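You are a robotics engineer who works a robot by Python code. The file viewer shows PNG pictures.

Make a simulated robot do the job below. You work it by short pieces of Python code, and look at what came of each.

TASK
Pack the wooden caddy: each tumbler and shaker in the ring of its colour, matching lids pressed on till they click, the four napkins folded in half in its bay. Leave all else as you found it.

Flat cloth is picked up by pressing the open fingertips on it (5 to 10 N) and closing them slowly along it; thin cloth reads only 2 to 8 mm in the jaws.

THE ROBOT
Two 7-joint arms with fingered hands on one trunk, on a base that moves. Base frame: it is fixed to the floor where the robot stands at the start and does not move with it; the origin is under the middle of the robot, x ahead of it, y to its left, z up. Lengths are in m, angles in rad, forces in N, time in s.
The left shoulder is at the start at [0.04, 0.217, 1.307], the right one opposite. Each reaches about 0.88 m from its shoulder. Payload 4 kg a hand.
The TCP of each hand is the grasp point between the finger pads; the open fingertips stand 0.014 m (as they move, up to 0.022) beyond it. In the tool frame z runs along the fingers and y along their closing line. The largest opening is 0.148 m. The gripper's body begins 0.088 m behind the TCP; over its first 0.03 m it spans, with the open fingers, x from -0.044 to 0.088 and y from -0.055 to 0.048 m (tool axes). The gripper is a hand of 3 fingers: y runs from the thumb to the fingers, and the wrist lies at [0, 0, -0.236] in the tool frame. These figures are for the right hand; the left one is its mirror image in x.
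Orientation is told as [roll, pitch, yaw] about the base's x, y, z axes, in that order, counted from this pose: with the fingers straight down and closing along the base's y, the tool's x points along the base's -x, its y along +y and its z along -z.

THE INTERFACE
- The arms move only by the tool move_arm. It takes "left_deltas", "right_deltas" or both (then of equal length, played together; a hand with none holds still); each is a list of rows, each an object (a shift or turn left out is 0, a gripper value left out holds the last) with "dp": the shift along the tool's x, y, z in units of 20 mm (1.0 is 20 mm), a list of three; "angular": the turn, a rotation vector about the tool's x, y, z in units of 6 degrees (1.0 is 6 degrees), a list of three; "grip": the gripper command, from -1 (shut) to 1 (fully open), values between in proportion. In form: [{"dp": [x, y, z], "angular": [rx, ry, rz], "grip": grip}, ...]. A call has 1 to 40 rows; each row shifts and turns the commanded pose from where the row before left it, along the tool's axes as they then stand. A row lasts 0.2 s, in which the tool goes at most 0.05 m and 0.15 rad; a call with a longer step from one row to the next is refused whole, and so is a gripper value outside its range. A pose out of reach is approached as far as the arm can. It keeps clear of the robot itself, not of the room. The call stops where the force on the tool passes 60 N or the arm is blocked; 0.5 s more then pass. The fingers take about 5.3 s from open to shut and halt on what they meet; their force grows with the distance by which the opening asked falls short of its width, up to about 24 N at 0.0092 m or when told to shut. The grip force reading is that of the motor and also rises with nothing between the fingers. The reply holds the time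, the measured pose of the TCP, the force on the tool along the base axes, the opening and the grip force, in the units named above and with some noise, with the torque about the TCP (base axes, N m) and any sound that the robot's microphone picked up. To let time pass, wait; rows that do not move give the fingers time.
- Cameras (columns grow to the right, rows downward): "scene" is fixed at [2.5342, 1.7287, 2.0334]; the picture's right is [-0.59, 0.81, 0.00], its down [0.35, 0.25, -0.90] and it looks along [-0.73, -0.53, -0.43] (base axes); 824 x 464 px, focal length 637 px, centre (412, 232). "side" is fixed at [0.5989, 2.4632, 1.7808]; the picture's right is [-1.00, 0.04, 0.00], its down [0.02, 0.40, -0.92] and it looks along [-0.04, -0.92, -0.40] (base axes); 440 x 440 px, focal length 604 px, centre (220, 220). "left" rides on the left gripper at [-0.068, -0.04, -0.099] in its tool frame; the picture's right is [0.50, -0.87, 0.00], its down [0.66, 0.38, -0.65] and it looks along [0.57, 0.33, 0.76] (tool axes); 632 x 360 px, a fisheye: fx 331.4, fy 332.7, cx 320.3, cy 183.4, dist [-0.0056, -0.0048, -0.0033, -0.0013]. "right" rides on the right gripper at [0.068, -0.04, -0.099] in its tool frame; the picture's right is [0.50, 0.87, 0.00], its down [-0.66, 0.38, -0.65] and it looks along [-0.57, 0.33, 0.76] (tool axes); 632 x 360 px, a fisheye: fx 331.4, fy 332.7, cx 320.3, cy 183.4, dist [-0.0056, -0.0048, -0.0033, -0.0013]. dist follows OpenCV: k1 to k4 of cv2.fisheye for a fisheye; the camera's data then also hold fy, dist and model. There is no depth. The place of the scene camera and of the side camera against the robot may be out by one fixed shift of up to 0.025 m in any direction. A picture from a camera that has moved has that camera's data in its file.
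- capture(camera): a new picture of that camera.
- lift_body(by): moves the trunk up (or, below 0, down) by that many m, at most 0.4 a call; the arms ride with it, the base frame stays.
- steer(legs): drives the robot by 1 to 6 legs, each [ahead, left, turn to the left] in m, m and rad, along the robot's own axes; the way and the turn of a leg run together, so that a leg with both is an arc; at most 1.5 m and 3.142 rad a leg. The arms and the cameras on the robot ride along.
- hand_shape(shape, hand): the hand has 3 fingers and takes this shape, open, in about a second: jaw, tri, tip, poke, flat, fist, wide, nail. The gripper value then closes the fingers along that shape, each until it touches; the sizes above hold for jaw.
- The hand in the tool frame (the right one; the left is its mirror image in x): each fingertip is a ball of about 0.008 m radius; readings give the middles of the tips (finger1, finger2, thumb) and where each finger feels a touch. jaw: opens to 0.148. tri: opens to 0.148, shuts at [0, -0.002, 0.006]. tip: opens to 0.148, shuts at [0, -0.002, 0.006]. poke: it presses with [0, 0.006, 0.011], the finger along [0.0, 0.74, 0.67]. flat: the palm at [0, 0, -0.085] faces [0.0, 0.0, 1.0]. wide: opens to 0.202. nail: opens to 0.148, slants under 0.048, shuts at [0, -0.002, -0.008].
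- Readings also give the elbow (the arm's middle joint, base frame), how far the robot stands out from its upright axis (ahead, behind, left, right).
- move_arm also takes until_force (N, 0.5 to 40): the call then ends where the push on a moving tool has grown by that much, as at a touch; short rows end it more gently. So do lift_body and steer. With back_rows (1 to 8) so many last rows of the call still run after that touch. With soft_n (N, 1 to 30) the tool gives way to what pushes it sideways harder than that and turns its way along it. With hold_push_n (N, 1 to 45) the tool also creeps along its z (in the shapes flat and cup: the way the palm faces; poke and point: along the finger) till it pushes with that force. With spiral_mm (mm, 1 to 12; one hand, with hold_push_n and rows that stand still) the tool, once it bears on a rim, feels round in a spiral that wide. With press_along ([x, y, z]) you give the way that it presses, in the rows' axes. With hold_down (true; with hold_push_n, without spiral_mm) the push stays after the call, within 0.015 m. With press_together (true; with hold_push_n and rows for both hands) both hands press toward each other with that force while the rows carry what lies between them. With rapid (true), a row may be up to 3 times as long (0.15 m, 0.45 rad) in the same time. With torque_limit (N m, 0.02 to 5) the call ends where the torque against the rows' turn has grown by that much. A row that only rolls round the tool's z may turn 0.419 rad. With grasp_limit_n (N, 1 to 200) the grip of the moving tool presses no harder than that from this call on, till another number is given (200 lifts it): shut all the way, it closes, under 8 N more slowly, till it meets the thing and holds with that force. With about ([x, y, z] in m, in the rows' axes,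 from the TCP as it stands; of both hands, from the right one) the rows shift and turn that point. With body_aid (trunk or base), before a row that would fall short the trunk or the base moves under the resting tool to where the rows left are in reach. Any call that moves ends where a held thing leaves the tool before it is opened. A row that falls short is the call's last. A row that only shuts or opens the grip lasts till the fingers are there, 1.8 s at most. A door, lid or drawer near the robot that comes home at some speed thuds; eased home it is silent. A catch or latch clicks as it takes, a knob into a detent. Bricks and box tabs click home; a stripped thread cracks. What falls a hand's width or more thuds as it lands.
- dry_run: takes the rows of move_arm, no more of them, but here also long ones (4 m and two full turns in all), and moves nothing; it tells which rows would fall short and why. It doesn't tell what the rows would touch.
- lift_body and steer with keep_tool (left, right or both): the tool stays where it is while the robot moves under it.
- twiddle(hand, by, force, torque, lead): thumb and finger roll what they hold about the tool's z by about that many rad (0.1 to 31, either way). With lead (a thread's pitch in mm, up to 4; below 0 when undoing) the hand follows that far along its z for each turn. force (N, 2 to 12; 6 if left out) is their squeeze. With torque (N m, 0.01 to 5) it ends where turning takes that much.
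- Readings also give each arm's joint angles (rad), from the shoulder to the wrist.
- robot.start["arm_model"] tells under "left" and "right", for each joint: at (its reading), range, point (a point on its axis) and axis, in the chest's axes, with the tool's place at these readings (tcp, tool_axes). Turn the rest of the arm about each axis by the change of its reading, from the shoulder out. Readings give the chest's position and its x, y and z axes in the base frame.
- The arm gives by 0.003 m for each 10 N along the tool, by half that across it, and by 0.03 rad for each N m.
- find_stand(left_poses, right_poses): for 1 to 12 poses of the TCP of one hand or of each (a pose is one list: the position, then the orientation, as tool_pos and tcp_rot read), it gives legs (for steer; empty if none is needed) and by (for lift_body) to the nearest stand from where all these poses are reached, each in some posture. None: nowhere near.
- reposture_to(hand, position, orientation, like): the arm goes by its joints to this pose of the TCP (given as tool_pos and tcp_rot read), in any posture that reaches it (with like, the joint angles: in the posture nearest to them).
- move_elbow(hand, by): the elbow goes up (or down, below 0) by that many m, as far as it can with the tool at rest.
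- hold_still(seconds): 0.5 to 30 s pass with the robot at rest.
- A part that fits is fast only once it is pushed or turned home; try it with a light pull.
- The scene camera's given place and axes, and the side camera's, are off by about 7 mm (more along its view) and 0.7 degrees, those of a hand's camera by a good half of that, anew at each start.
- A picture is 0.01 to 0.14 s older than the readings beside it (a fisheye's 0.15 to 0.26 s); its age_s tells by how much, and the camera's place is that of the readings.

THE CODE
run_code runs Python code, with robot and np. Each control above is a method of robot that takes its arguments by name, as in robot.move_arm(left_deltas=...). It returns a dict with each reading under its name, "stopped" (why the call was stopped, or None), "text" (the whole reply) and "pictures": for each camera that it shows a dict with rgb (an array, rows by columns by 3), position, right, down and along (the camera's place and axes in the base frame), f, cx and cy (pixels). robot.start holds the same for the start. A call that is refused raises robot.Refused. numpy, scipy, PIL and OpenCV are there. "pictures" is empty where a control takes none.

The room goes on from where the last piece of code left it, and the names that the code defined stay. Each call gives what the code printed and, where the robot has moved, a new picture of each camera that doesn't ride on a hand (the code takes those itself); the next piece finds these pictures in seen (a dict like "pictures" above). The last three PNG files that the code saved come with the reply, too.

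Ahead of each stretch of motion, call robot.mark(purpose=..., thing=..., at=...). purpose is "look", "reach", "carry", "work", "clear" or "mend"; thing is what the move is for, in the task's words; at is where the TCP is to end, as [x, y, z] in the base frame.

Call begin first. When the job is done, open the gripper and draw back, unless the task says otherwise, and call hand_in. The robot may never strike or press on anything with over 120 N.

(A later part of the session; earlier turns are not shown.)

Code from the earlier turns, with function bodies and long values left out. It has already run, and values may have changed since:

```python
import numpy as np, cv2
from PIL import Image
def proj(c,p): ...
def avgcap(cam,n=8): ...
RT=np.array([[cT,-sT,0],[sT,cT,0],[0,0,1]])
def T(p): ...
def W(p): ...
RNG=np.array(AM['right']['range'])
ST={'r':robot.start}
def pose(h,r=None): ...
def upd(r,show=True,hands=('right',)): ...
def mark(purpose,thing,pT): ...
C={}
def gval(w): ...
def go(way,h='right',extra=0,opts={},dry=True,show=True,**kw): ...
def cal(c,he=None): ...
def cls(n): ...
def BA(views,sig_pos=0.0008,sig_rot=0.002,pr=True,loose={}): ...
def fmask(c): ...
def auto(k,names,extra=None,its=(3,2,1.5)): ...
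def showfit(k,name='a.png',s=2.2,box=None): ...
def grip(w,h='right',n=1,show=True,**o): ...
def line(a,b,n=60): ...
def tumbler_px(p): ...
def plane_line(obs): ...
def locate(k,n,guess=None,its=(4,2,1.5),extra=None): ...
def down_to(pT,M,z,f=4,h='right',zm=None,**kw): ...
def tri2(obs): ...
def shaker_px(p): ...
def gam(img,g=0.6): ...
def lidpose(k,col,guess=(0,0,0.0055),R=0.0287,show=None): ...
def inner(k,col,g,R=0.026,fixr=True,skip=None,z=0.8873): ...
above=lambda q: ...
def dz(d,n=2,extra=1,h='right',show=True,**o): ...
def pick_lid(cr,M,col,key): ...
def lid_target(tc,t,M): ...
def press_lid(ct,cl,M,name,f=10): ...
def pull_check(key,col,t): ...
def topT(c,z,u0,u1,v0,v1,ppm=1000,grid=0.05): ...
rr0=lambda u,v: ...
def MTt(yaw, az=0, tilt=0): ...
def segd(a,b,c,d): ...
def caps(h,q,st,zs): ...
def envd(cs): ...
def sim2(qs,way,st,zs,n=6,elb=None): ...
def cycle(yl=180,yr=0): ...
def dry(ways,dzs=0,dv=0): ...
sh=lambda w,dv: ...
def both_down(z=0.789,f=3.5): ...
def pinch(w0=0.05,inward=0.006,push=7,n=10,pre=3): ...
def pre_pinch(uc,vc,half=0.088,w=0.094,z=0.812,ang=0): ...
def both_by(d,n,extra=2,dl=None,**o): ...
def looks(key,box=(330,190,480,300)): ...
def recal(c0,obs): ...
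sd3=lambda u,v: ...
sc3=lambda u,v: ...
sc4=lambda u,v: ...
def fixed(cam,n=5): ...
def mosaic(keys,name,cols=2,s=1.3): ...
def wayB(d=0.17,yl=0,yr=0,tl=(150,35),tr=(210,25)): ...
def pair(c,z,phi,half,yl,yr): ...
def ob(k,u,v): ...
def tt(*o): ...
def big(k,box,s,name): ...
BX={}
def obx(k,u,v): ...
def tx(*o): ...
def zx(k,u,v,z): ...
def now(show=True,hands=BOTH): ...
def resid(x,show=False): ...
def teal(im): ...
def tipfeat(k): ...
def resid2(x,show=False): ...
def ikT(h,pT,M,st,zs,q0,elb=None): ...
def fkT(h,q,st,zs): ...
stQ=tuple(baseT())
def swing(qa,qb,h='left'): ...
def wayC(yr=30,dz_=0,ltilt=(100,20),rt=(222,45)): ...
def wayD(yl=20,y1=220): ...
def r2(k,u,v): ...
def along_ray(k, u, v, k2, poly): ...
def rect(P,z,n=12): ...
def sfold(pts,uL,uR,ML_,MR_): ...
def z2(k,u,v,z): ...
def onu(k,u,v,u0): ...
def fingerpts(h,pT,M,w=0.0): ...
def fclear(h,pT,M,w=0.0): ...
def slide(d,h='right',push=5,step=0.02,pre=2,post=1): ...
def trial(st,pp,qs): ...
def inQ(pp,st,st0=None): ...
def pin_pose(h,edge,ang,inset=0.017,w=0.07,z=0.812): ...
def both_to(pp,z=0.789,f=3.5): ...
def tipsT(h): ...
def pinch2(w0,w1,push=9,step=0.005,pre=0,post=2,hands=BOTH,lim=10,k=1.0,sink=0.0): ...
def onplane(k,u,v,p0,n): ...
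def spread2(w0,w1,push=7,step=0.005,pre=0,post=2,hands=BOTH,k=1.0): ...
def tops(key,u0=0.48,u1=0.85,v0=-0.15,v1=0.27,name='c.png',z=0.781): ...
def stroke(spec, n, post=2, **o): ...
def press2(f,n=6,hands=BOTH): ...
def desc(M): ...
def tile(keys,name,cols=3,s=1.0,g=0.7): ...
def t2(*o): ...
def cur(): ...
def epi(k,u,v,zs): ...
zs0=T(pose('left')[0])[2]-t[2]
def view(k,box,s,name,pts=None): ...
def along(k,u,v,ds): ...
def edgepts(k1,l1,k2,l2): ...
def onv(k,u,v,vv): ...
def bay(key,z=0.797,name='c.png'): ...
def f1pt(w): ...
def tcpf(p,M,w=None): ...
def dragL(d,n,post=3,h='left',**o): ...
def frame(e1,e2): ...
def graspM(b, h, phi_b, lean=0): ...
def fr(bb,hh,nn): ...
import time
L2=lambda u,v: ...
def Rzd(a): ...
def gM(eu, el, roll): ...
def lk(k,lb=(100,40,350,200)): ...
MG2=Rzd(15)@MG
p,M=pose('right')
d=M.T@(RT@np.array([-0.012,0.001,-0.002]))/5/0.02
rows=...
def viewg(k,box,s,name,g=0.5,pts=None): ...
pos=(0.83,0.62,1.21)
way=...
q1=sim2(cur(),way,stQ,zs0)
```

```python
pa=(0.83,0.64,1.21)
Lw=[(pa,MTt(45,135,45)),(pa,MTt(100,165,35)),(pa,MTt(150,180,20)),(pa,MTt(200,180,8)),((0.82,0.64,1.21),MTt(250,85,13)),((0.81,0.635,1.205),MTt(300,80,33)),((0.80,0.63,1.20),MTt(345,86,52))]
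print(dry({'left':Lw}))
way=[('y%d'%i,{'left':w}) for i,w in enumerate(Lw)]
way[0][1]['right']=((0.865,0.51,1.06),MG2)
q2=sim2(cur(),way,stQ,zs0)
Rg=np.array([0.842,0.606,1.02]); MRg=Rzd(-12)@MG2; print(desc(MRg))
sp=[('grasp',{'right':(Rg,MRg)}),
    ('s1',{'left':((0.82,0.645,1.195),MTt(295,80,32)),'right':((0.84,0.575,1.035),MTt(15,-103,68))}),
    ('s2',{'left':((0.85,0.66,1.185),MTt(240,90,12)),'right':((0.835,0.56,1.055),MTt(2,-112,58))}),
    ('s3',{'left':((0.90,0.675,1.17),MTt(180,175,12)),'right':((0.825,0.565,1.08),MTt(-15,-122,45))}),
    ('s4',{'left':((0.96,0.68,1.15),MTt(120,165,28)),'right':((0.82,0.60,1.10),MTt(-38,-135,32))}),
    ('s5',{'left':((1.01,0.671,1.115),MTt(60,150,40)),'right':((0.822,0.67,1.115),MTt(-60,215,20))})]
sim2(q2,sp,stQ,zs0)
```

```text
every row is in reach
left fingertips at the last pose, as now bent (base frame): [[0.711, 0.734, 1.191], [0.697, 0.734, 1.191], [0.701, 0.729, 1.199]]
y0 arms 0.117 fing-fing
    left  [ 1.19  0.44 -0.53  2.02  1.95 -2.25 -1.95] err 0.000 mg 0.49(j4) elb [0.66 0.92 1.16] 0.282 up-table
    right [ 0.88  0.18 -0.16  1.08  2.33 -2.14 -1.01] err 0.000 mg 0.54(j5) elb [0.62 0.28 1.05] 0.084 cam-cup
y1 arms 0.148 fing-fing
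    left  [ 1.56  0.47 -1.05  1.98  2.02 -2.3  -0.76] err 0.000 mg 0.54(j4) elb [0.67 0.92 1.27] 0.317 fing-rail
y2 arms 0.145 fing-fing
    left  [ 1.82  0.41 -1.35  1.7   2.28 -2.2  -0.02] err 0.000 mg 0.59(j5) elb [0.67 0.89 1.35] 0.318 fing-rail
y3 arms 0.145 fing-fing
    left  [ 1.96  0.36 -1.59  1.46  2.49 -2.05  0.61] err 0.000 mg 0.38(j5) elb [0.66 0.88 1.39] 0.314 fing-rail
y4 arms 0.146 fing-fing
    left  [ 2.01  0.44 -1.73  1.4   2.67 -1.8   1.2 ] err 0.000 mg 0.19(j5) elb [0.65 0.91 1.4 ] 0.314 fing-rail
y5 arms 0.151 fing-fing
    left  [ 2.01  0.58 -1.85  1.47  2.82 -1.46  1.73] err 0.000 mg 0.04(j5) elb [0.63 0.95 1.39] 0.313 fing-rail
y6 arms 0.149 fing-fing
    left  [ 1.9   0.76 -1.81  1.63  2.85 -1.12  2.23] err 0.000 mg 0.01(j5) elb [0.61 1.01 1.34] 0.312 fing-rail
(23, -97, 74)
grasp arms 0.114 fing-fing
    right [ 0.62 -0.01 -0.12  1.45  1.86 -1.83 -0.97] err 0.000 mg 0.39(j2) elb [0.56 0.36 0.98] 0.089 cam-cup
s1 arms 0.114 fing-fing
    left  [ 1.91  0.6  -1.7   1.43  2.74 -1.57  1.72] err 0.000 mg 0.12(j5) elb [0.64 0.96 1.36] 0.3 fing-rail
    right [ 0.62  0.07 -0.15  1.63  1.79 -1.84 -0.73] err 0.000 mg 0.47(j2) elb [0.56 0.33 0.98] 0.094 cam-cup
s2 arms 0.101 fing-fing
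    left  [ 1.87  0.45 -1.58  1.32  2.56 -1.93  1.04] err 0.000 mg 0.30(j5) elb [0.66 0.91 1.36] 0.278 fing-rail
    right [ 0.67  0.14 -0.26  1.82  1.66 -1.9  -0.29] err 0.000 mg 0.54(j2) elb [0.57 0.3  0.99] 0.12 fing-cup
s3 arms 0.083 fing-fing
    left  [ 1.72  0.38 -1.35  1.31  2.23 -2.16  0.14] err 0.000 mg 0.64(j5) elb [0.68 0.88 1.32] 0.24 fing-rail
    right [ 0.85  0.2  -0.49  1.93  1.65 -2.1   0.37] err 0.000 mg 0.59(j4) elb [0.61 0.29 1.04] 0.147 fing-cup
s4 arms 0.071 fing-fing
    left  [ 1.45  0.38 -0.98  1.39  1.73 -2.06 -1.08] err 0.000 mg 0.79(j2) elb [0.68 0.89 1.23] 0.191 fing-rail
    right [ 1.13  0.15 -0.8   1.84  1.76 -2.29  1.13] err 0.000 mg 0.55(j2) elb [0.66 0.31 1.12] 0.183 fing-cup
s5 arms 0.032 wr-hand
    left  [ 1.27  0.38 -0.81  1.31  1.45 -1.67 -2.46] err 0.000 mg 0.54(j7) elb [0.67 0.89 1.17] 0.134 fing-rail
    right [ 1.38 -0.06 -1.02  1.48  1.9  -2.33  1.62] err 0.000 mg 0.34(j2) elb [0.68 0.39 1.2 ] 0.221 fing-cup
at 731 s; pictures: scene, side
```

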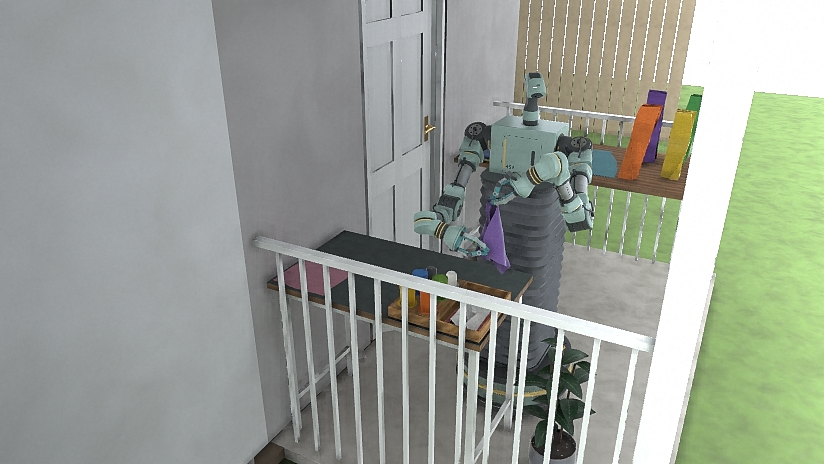

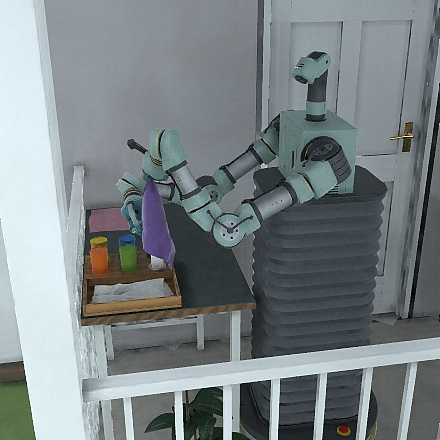

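```python
mark('mend','purple napkin',(0.87,0.52,1.05))
p,M=pose('right'); d=M.T@(RT@np.array([0.010,0,0]))/2/0.02
upd(robot.move_arm(right_deltas=[{'dp':[float(x) for x in d],'grip':gval(0.018)},{'dp':[float(x) for x in d],'grip':gval(0.034)},{},{}]),False)
r=go([((0.883,0.585,1.042),MG2),((0.868,0.52,1.052),MRg)],extra=3,vmax=0.06,wmax=0.4)
time.sleep(1.5)
lk('s0')
```

```text
rows 13
t 736.0 stopped: None | base [0.2008, 0.6097, 0.119] chest z 1.257
  right T [0.8674 0.5201 1.0527] rpy [ 71.6 -28.7   2.2] F [2.7, -2.1, -2.4] M [0.5, 0.19, 0.47] w 0.036 gf 0.1 q [0.726, 0.162, -0.077, 1.374, 2.079, -1.93, -0.934] elb [0.58 0.29 1.01]
  extra {'left_mean force': [1.46, -1.15, 0.42], 'right_mean force': [2.43, -2.56, -2.34], "right joints allow a turn about the tool's z of": [4.712, -2.443], 'stops so far': '1, the hardest at 64 N'}
[[0.8429 0.5287 1.051 ]
 [0.8803 0.5302 1.0719]
 [0.8796 0.5185 1.0299]]
at 738 s; pictures: scene, side, a.png, b.png, c.png
```

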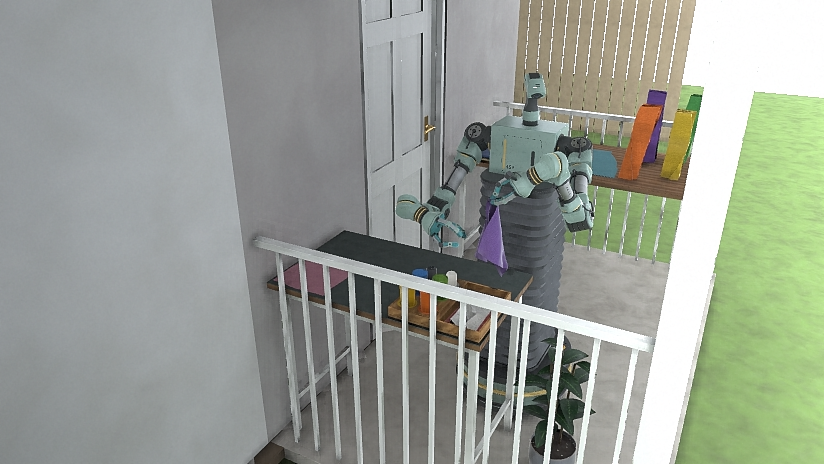

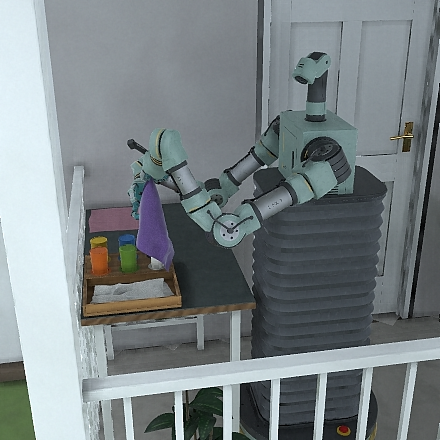

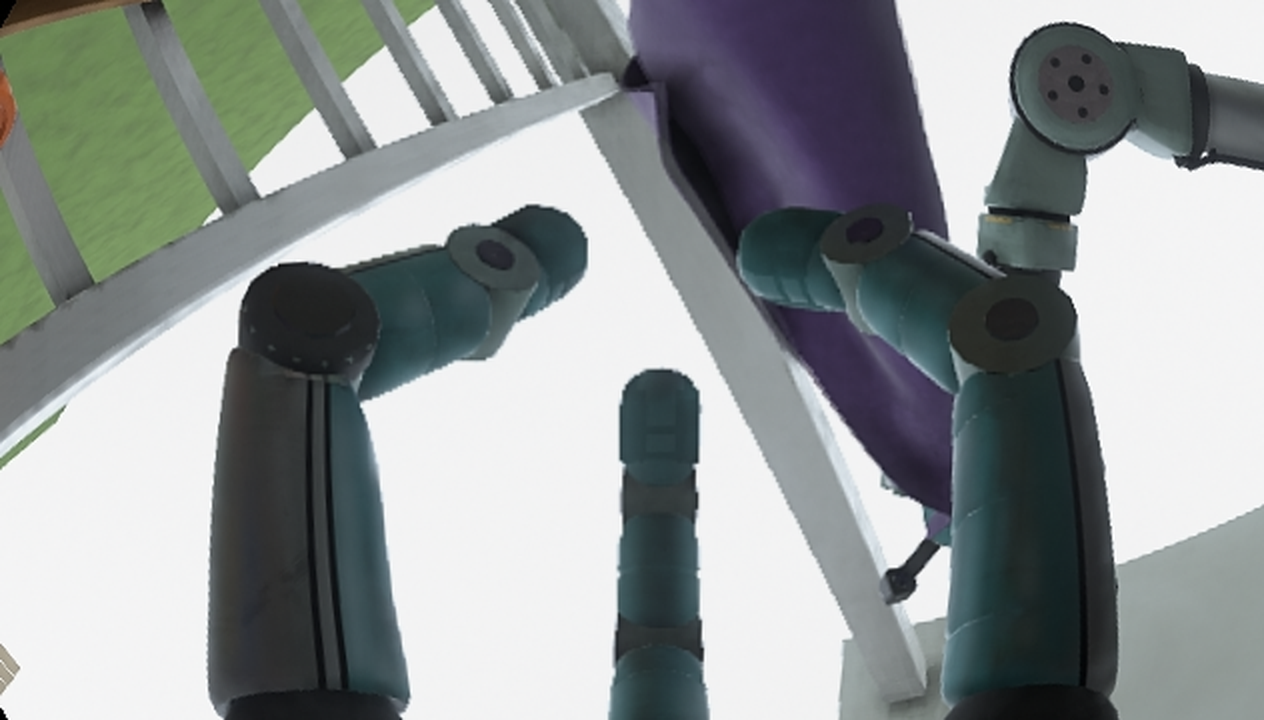

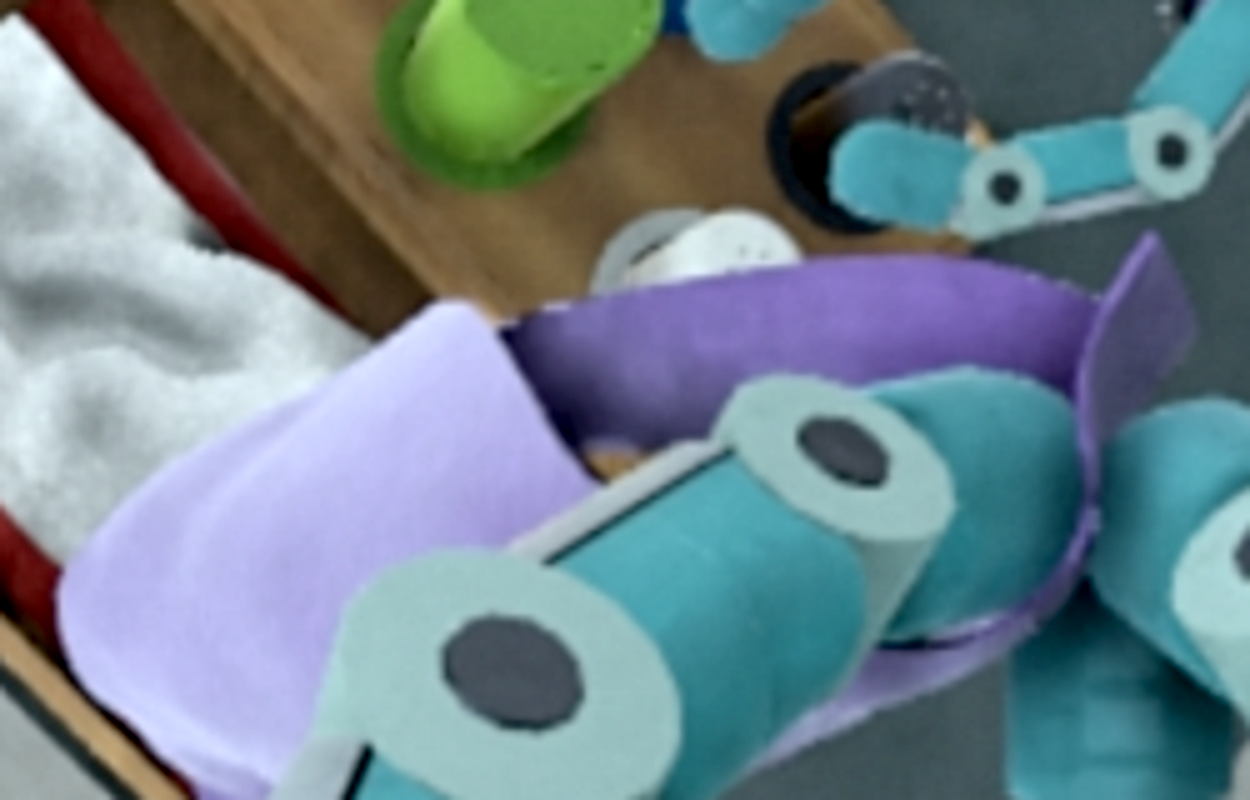

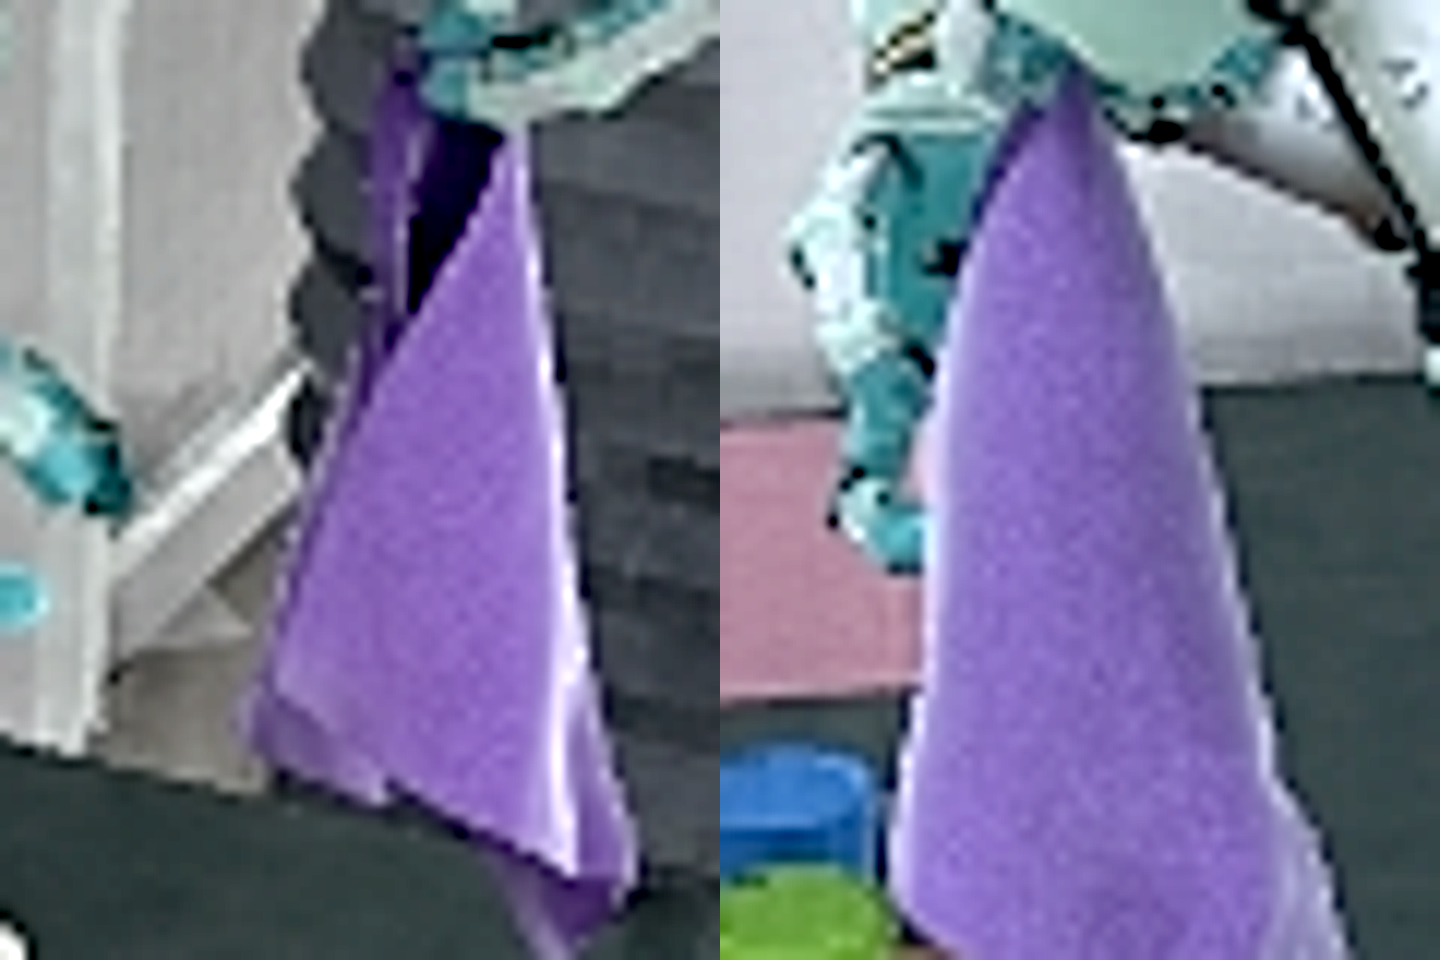

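```python
mark('mend','purple napkin',(0.80,0.635,1.20))
Lw[-1]=((0.80,0.635,1.20),MTt(345,86,52))
r=go(Lw[:4],h='left',vmax=0.1,wmax=0.62)
r=go(Lw[4:],h='left',extra=5,vmax=0.1,wmax=0.62)
time.sleep(2.0)
lk('s1')
```

```text
rows 30
t 744.6 stopped: None | base [0.2008, 0.6097, 0.119] chest z 1.257
  left T [0.8299 0.6397 1.2094] rpy [   2.7    7.7 -159.9] F [0.8, 0.2, -0.4] M [-0.06, 0.09, 0.0] w 0.0 gf 9.6 q [1.97, 0.347, -1.602, 1.464, 2.484, -2.035, 0.6] elb [0.66 0.88 1.39]
  extra {"left joints allow a turn about the tool's z of": [4.189, -2.967], 'stops so far': '1, the hardest at 64 N'}
rows 28
t 750.9 stopped: None | base [0.2008, 0.6097, 0.119] chest z 1.2577
  left T [0.8003 0.6358 1.2003] rpy [-51.7  -8.3 -10.6] F [1.2, -1.7, 0.0] M [0.22, 0.08, -0.15] w 0.0 gf 9.2 q [1.754, 0.77, -1.571, 1.627, 2.724, -1.234, 2.393] elb [0.61 1.02 1.31]
  extra {'left_mean force': [1.2, -1.59, 0.29], 'right_mean force': [2.87, -2.65, -2.04], "left joints allow a turn about the tool's z of": [6.283, -0.698], 'stops so far': '1, the hardest at 64 N'}
[[0.8428 0.529  1.0508]
 [0.8801 0.5305 1.0717]
 [0.8794 0.5189 1.0297]]
at 752 s; pictures: scene, side, a.png, b.png, c.png
```

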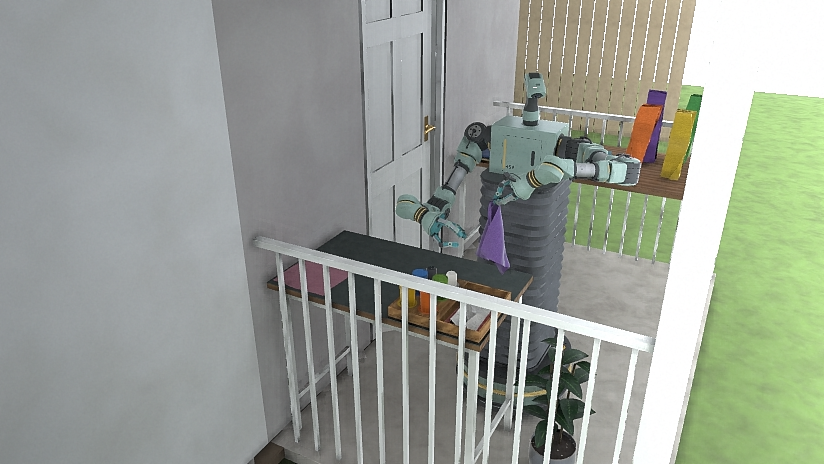

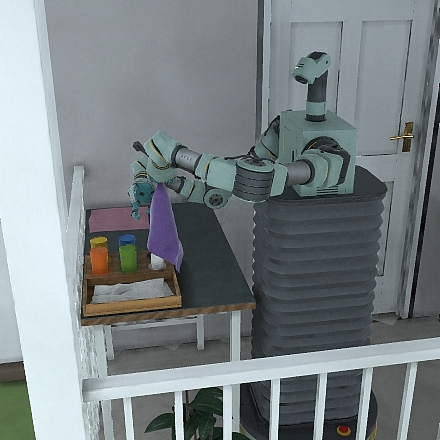

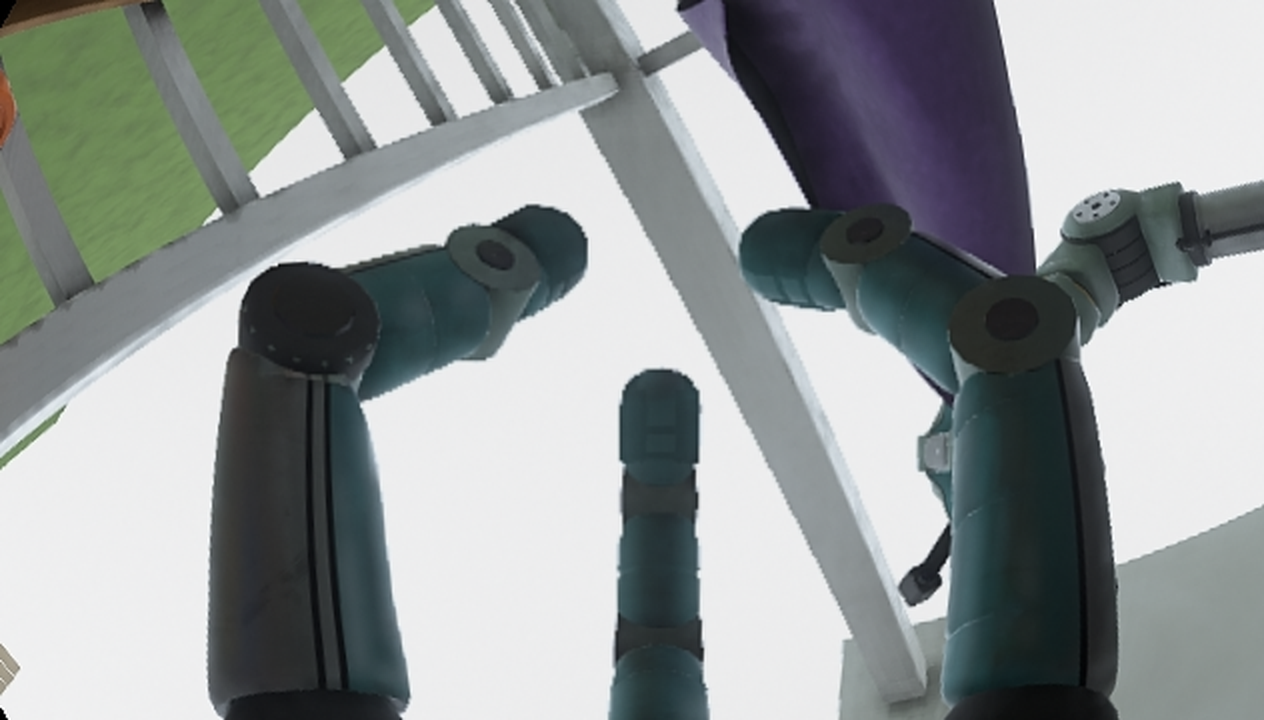

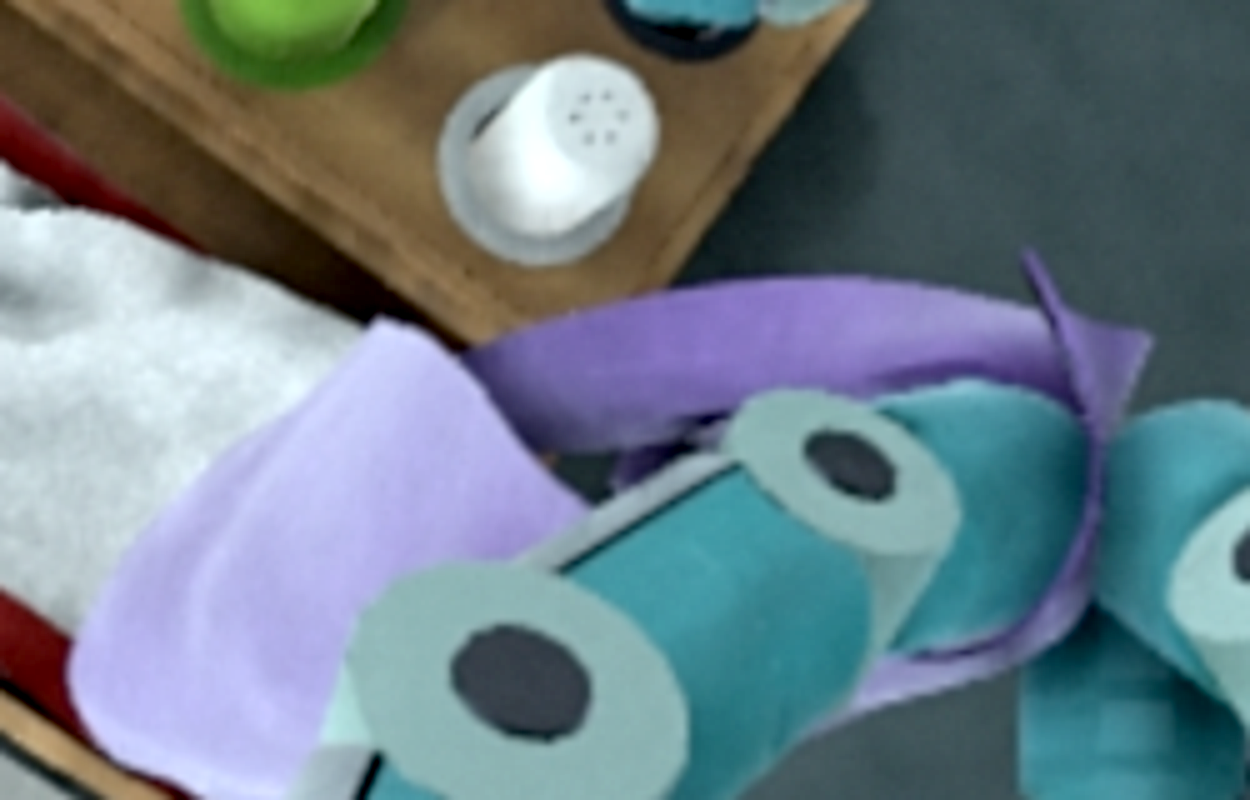

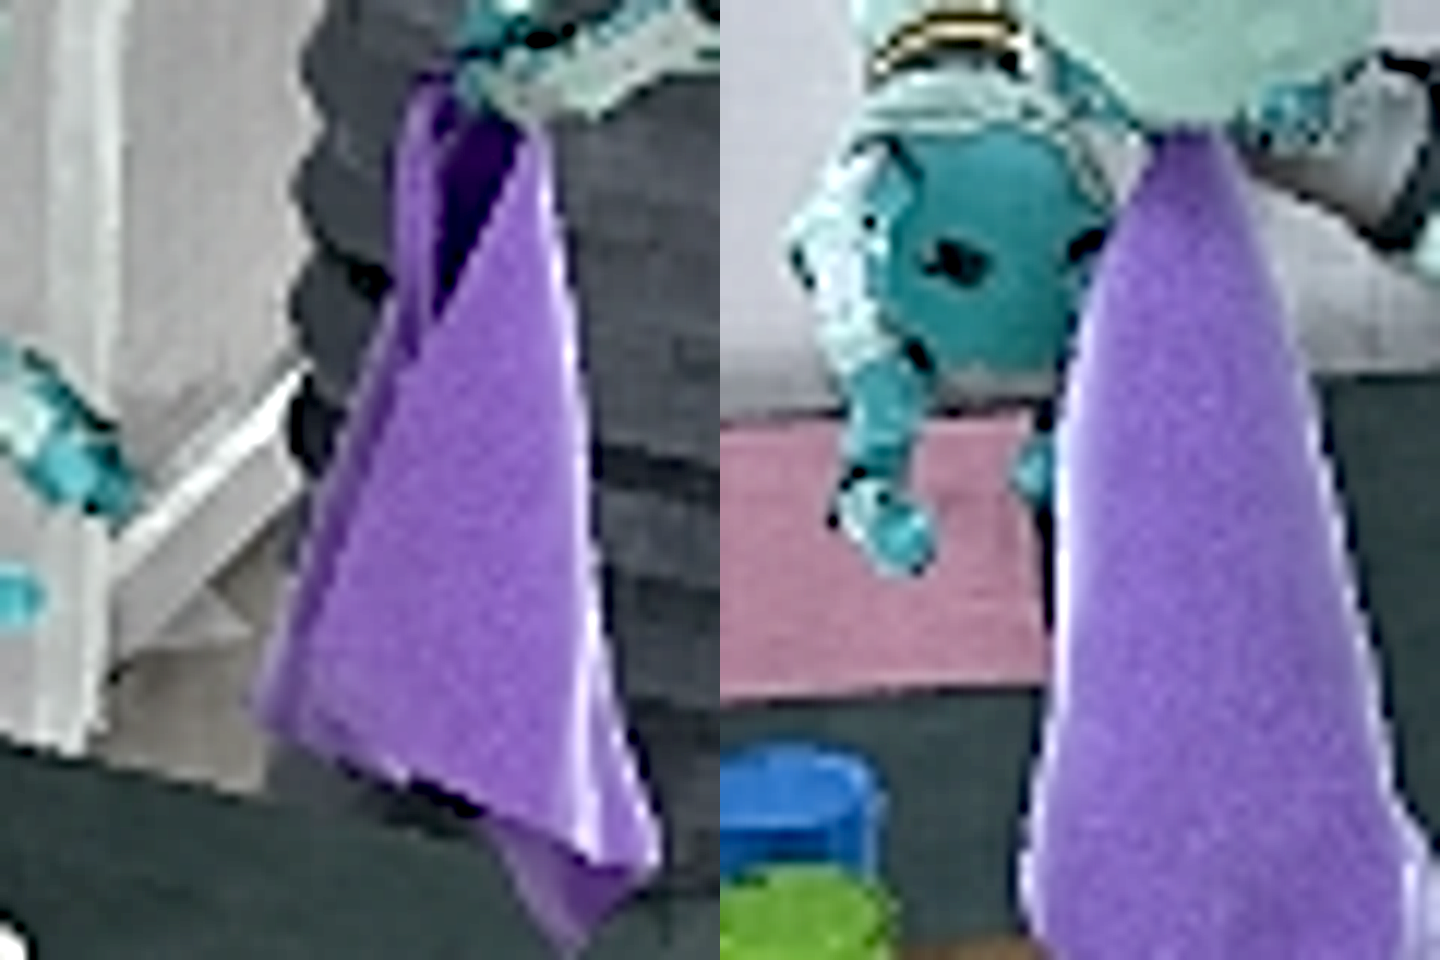

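```python
print('B',tx(('s1l',378,315),('s1s',283,718)),tx(('s1r',724,0),('s1s',283,718)))
print('Bup  r-s',edgepts('s1r',[(726,35),(735,78),(765,125),(800,195)],'s1s',[(283,718),(320,590),(365,470),(420,350),(470,250),(525,130)]))
print('Blow l-s',edgepts('s1l',[(300,400),(220,460),(140,555),(80,640)],'s1s',[(283,718),(350,745),(420,778),(500,820),(585,865)]))
print('D',[np.round(onv('s1s',405,790,v),3).tolist() for v in (0.615,0.62,0.625,0.63)])
print('Dedge r-s',edgepts('s1r',[(740,15),(770,70),(795,130),(815,195)],'s1s',[(432,150),(425,340),(410,600),(405,790)]))
print('Dfold',[np.round(onv('s1s',250,715,v),3).tolist() for v in (0.555,0.565,0.575)])
print(ST['r']['left_fingertips'] if 'left_fingertips' in ST['r'] else [k for k in ST['r'] if 'left' in k])
```

```text
B ([0.842, 0.59, 0.988], 1.5) ([0.839, 0.592, 0.992], 8.7)
Bup  r-s [([0.841, 0.595, 1.005], 0.6), ([0.845, 0.599, 1.017], 0.9), ([0.844, 0.602, 1.033], 0.5), ([0.844, 0.609, 1.057], 1.2)]
Blow l-s [([0.846, 0.61, 0.986], 0.8), ([0.853, 0.628, 0.987], 0.7), ([0.856, 0.65, 0.983], 1.4), ([0.858, 0.669, 0.979], 0.5)]
D [[0.8, 0.615, 0.949], [0.813, 0.62, 0.956], [0.826, 0.625, 0.964], [0.839, 0.63, 0.971]]
Dedge r-s [([0.838, 0.629, 1.0], 0.4), ([0.838, 0.629, 1.02], 0.7), ([0.839, 0.629, 1.041], 1.3), ([0.843, 0.63, 1.064], 1.6)]
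Dfold [[0.78, 0.555, 0.951], [0.804, 0.565, 0.965], [0.828, 0.575, 0.978]]
[[-0.0068, 0.0063, 0.0092], [0.007, 0.0028, 0.0072], [0.0002, -0.0052, 0.007]]
at 752 s; pictures: none, as the robot has not moved
```

```python
MG3=Rzd(3)@MG2; print(desc(MG3))
mark('reach','purple napkin',(0.862,0.621,1.013))
r=go([((0.850,0.565,1.024),MG3),((0.853,0.597,1.015),MG3)],extra=3,vmax=0.05,wmax=0.4)
time.sleep(0.5)
lk('s2')
```

```text
(38, -82, 74)
rows 13
t 754.8 stopped: None | base [0.2008, 0.6097, 0.119] chest z 1.2582
  right T [0.8541 0.5966 1.0146] rpy [ 71.2 -28.8  17.1] F [5.0, -2.7, -3.2] M [0.61, 0.4, 0.69] w 0.036 gf 0.0 q [0.822, 0.023, -0.155, 1.049, 2.135, -2.066, -1.127] elb [0.61 0.35 1.03]
  extra {'left_mean force': [1.17, -1.58, 0.23], 'right_mean force': [4.86, -2.88, -3.18], "right joints allow a turn about the tool's z of": [4.712, -2.269], 'stops so far': '1, the hardest at 64 N'}
[[0.8283 0.5987 1.0128]
 [0.864  0.6097 1.0337]
 [0.8664 0.598  0.9918]]
at 756 s; pictures: scene, side, a.png, b.png, c.png
```

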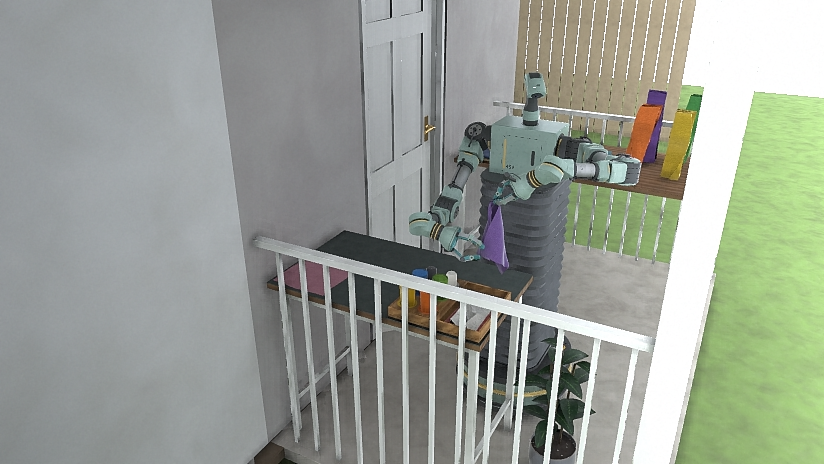

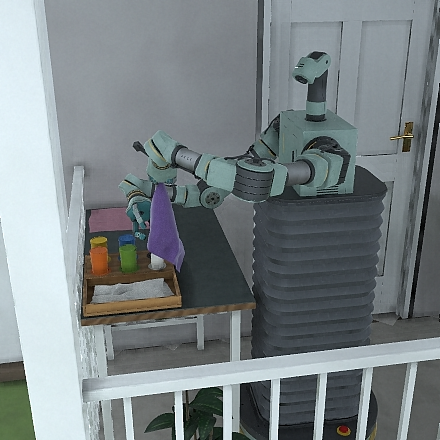

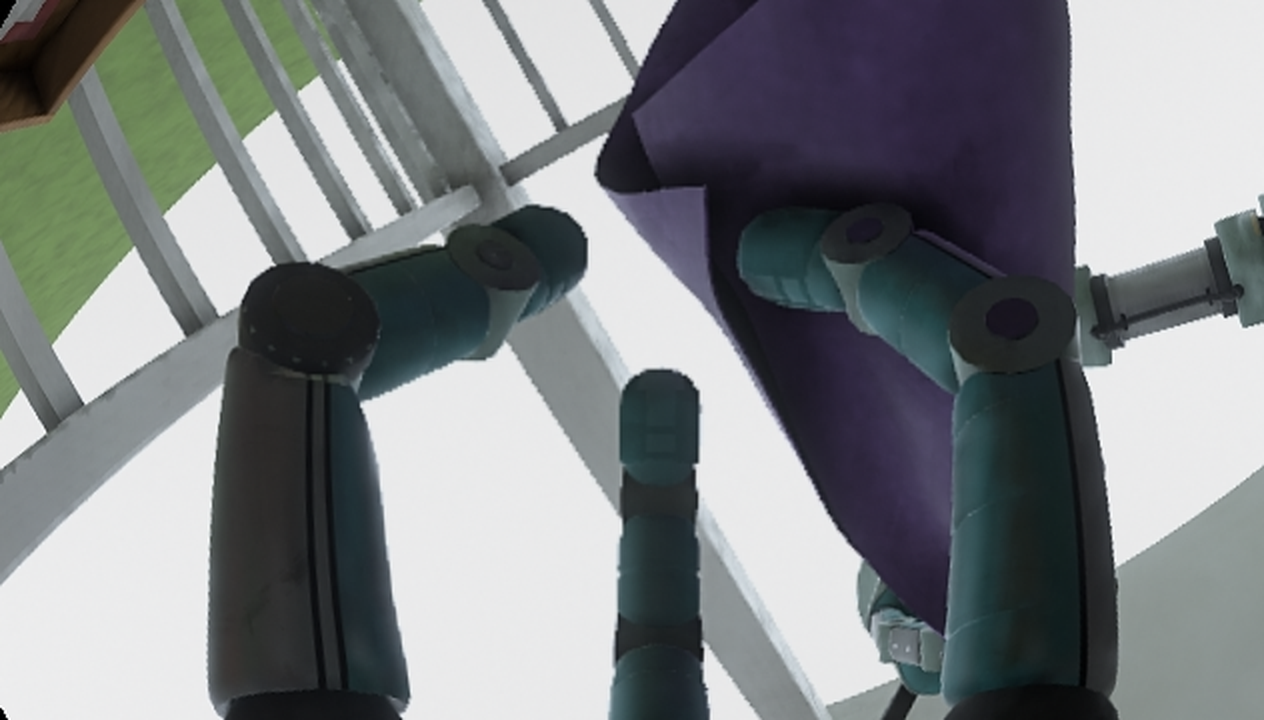

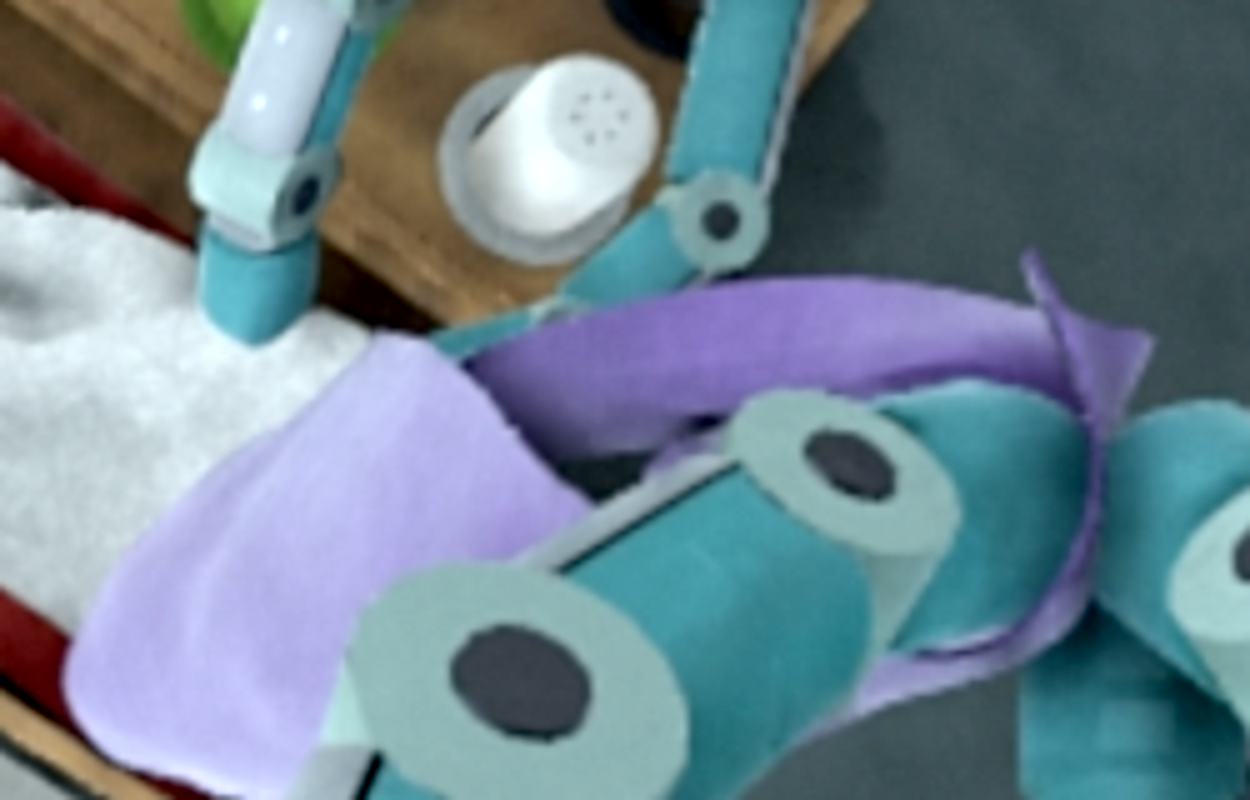

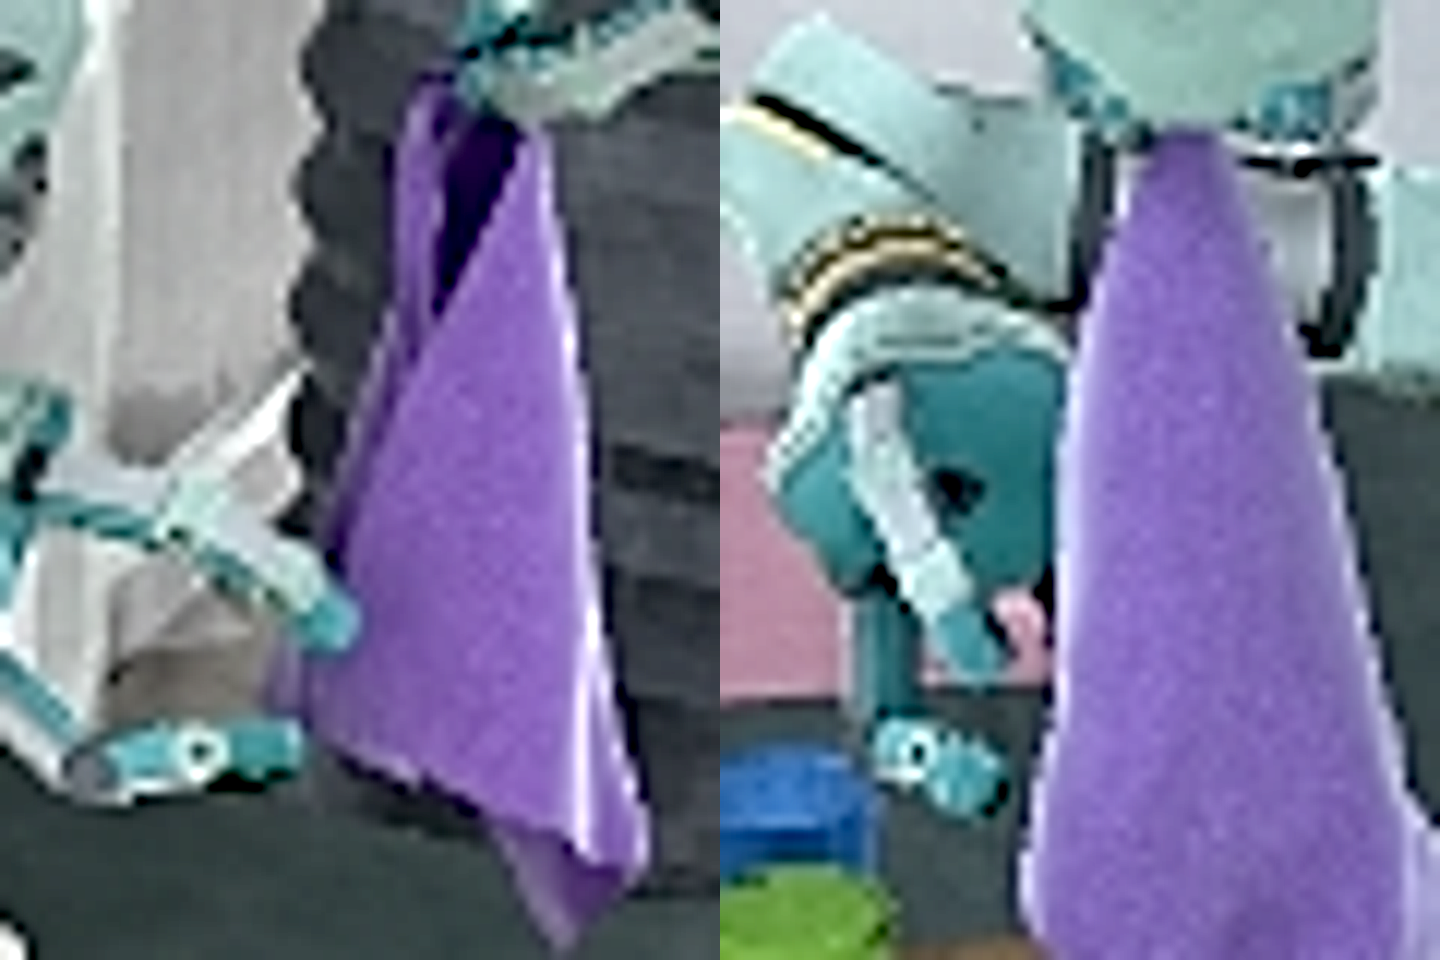

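```python
p=T(pose('right')[0])
r=go([(p+[0.010,0.026,-0.002],MG3)],extra=3,vmax=0.03,wmax=0.4)
time.sleep(0.5)
lk('s3')
```

```text
rows 8
t 758.0 stopped: None | base [0.2008, 0.6097, 0.119] chest z 1.2582
  right T [0.8645 0.6221 1.0131] rpy [ 71.7 -28.6  16.8] F [3.7, -2.9, -2.9] M [0.57, 0.32, 0.46] w 0.036 gf 0.1 q [0.86, -0.031, -0.15, 0.951, 2.07, -2.021, -1.196] elb [0.62 0.37 1.04]
  extra {'left_mean force': [1.17, -1.52, 0.15], 'right_mean force': [4.15, -3.23, -3.13], "right joints allow a turn about the tool's z of": [4.712, -1.92], 'stops so far': '1, the hardest at 64 N'}
[[0.8387 0.6243 1.0115]
 [0.8745 0.6351 1.0323]
 [0.8767 0.6236 0.9902]]
at 758 s; pictures: scene, side, a.png, b.png, c.png
```

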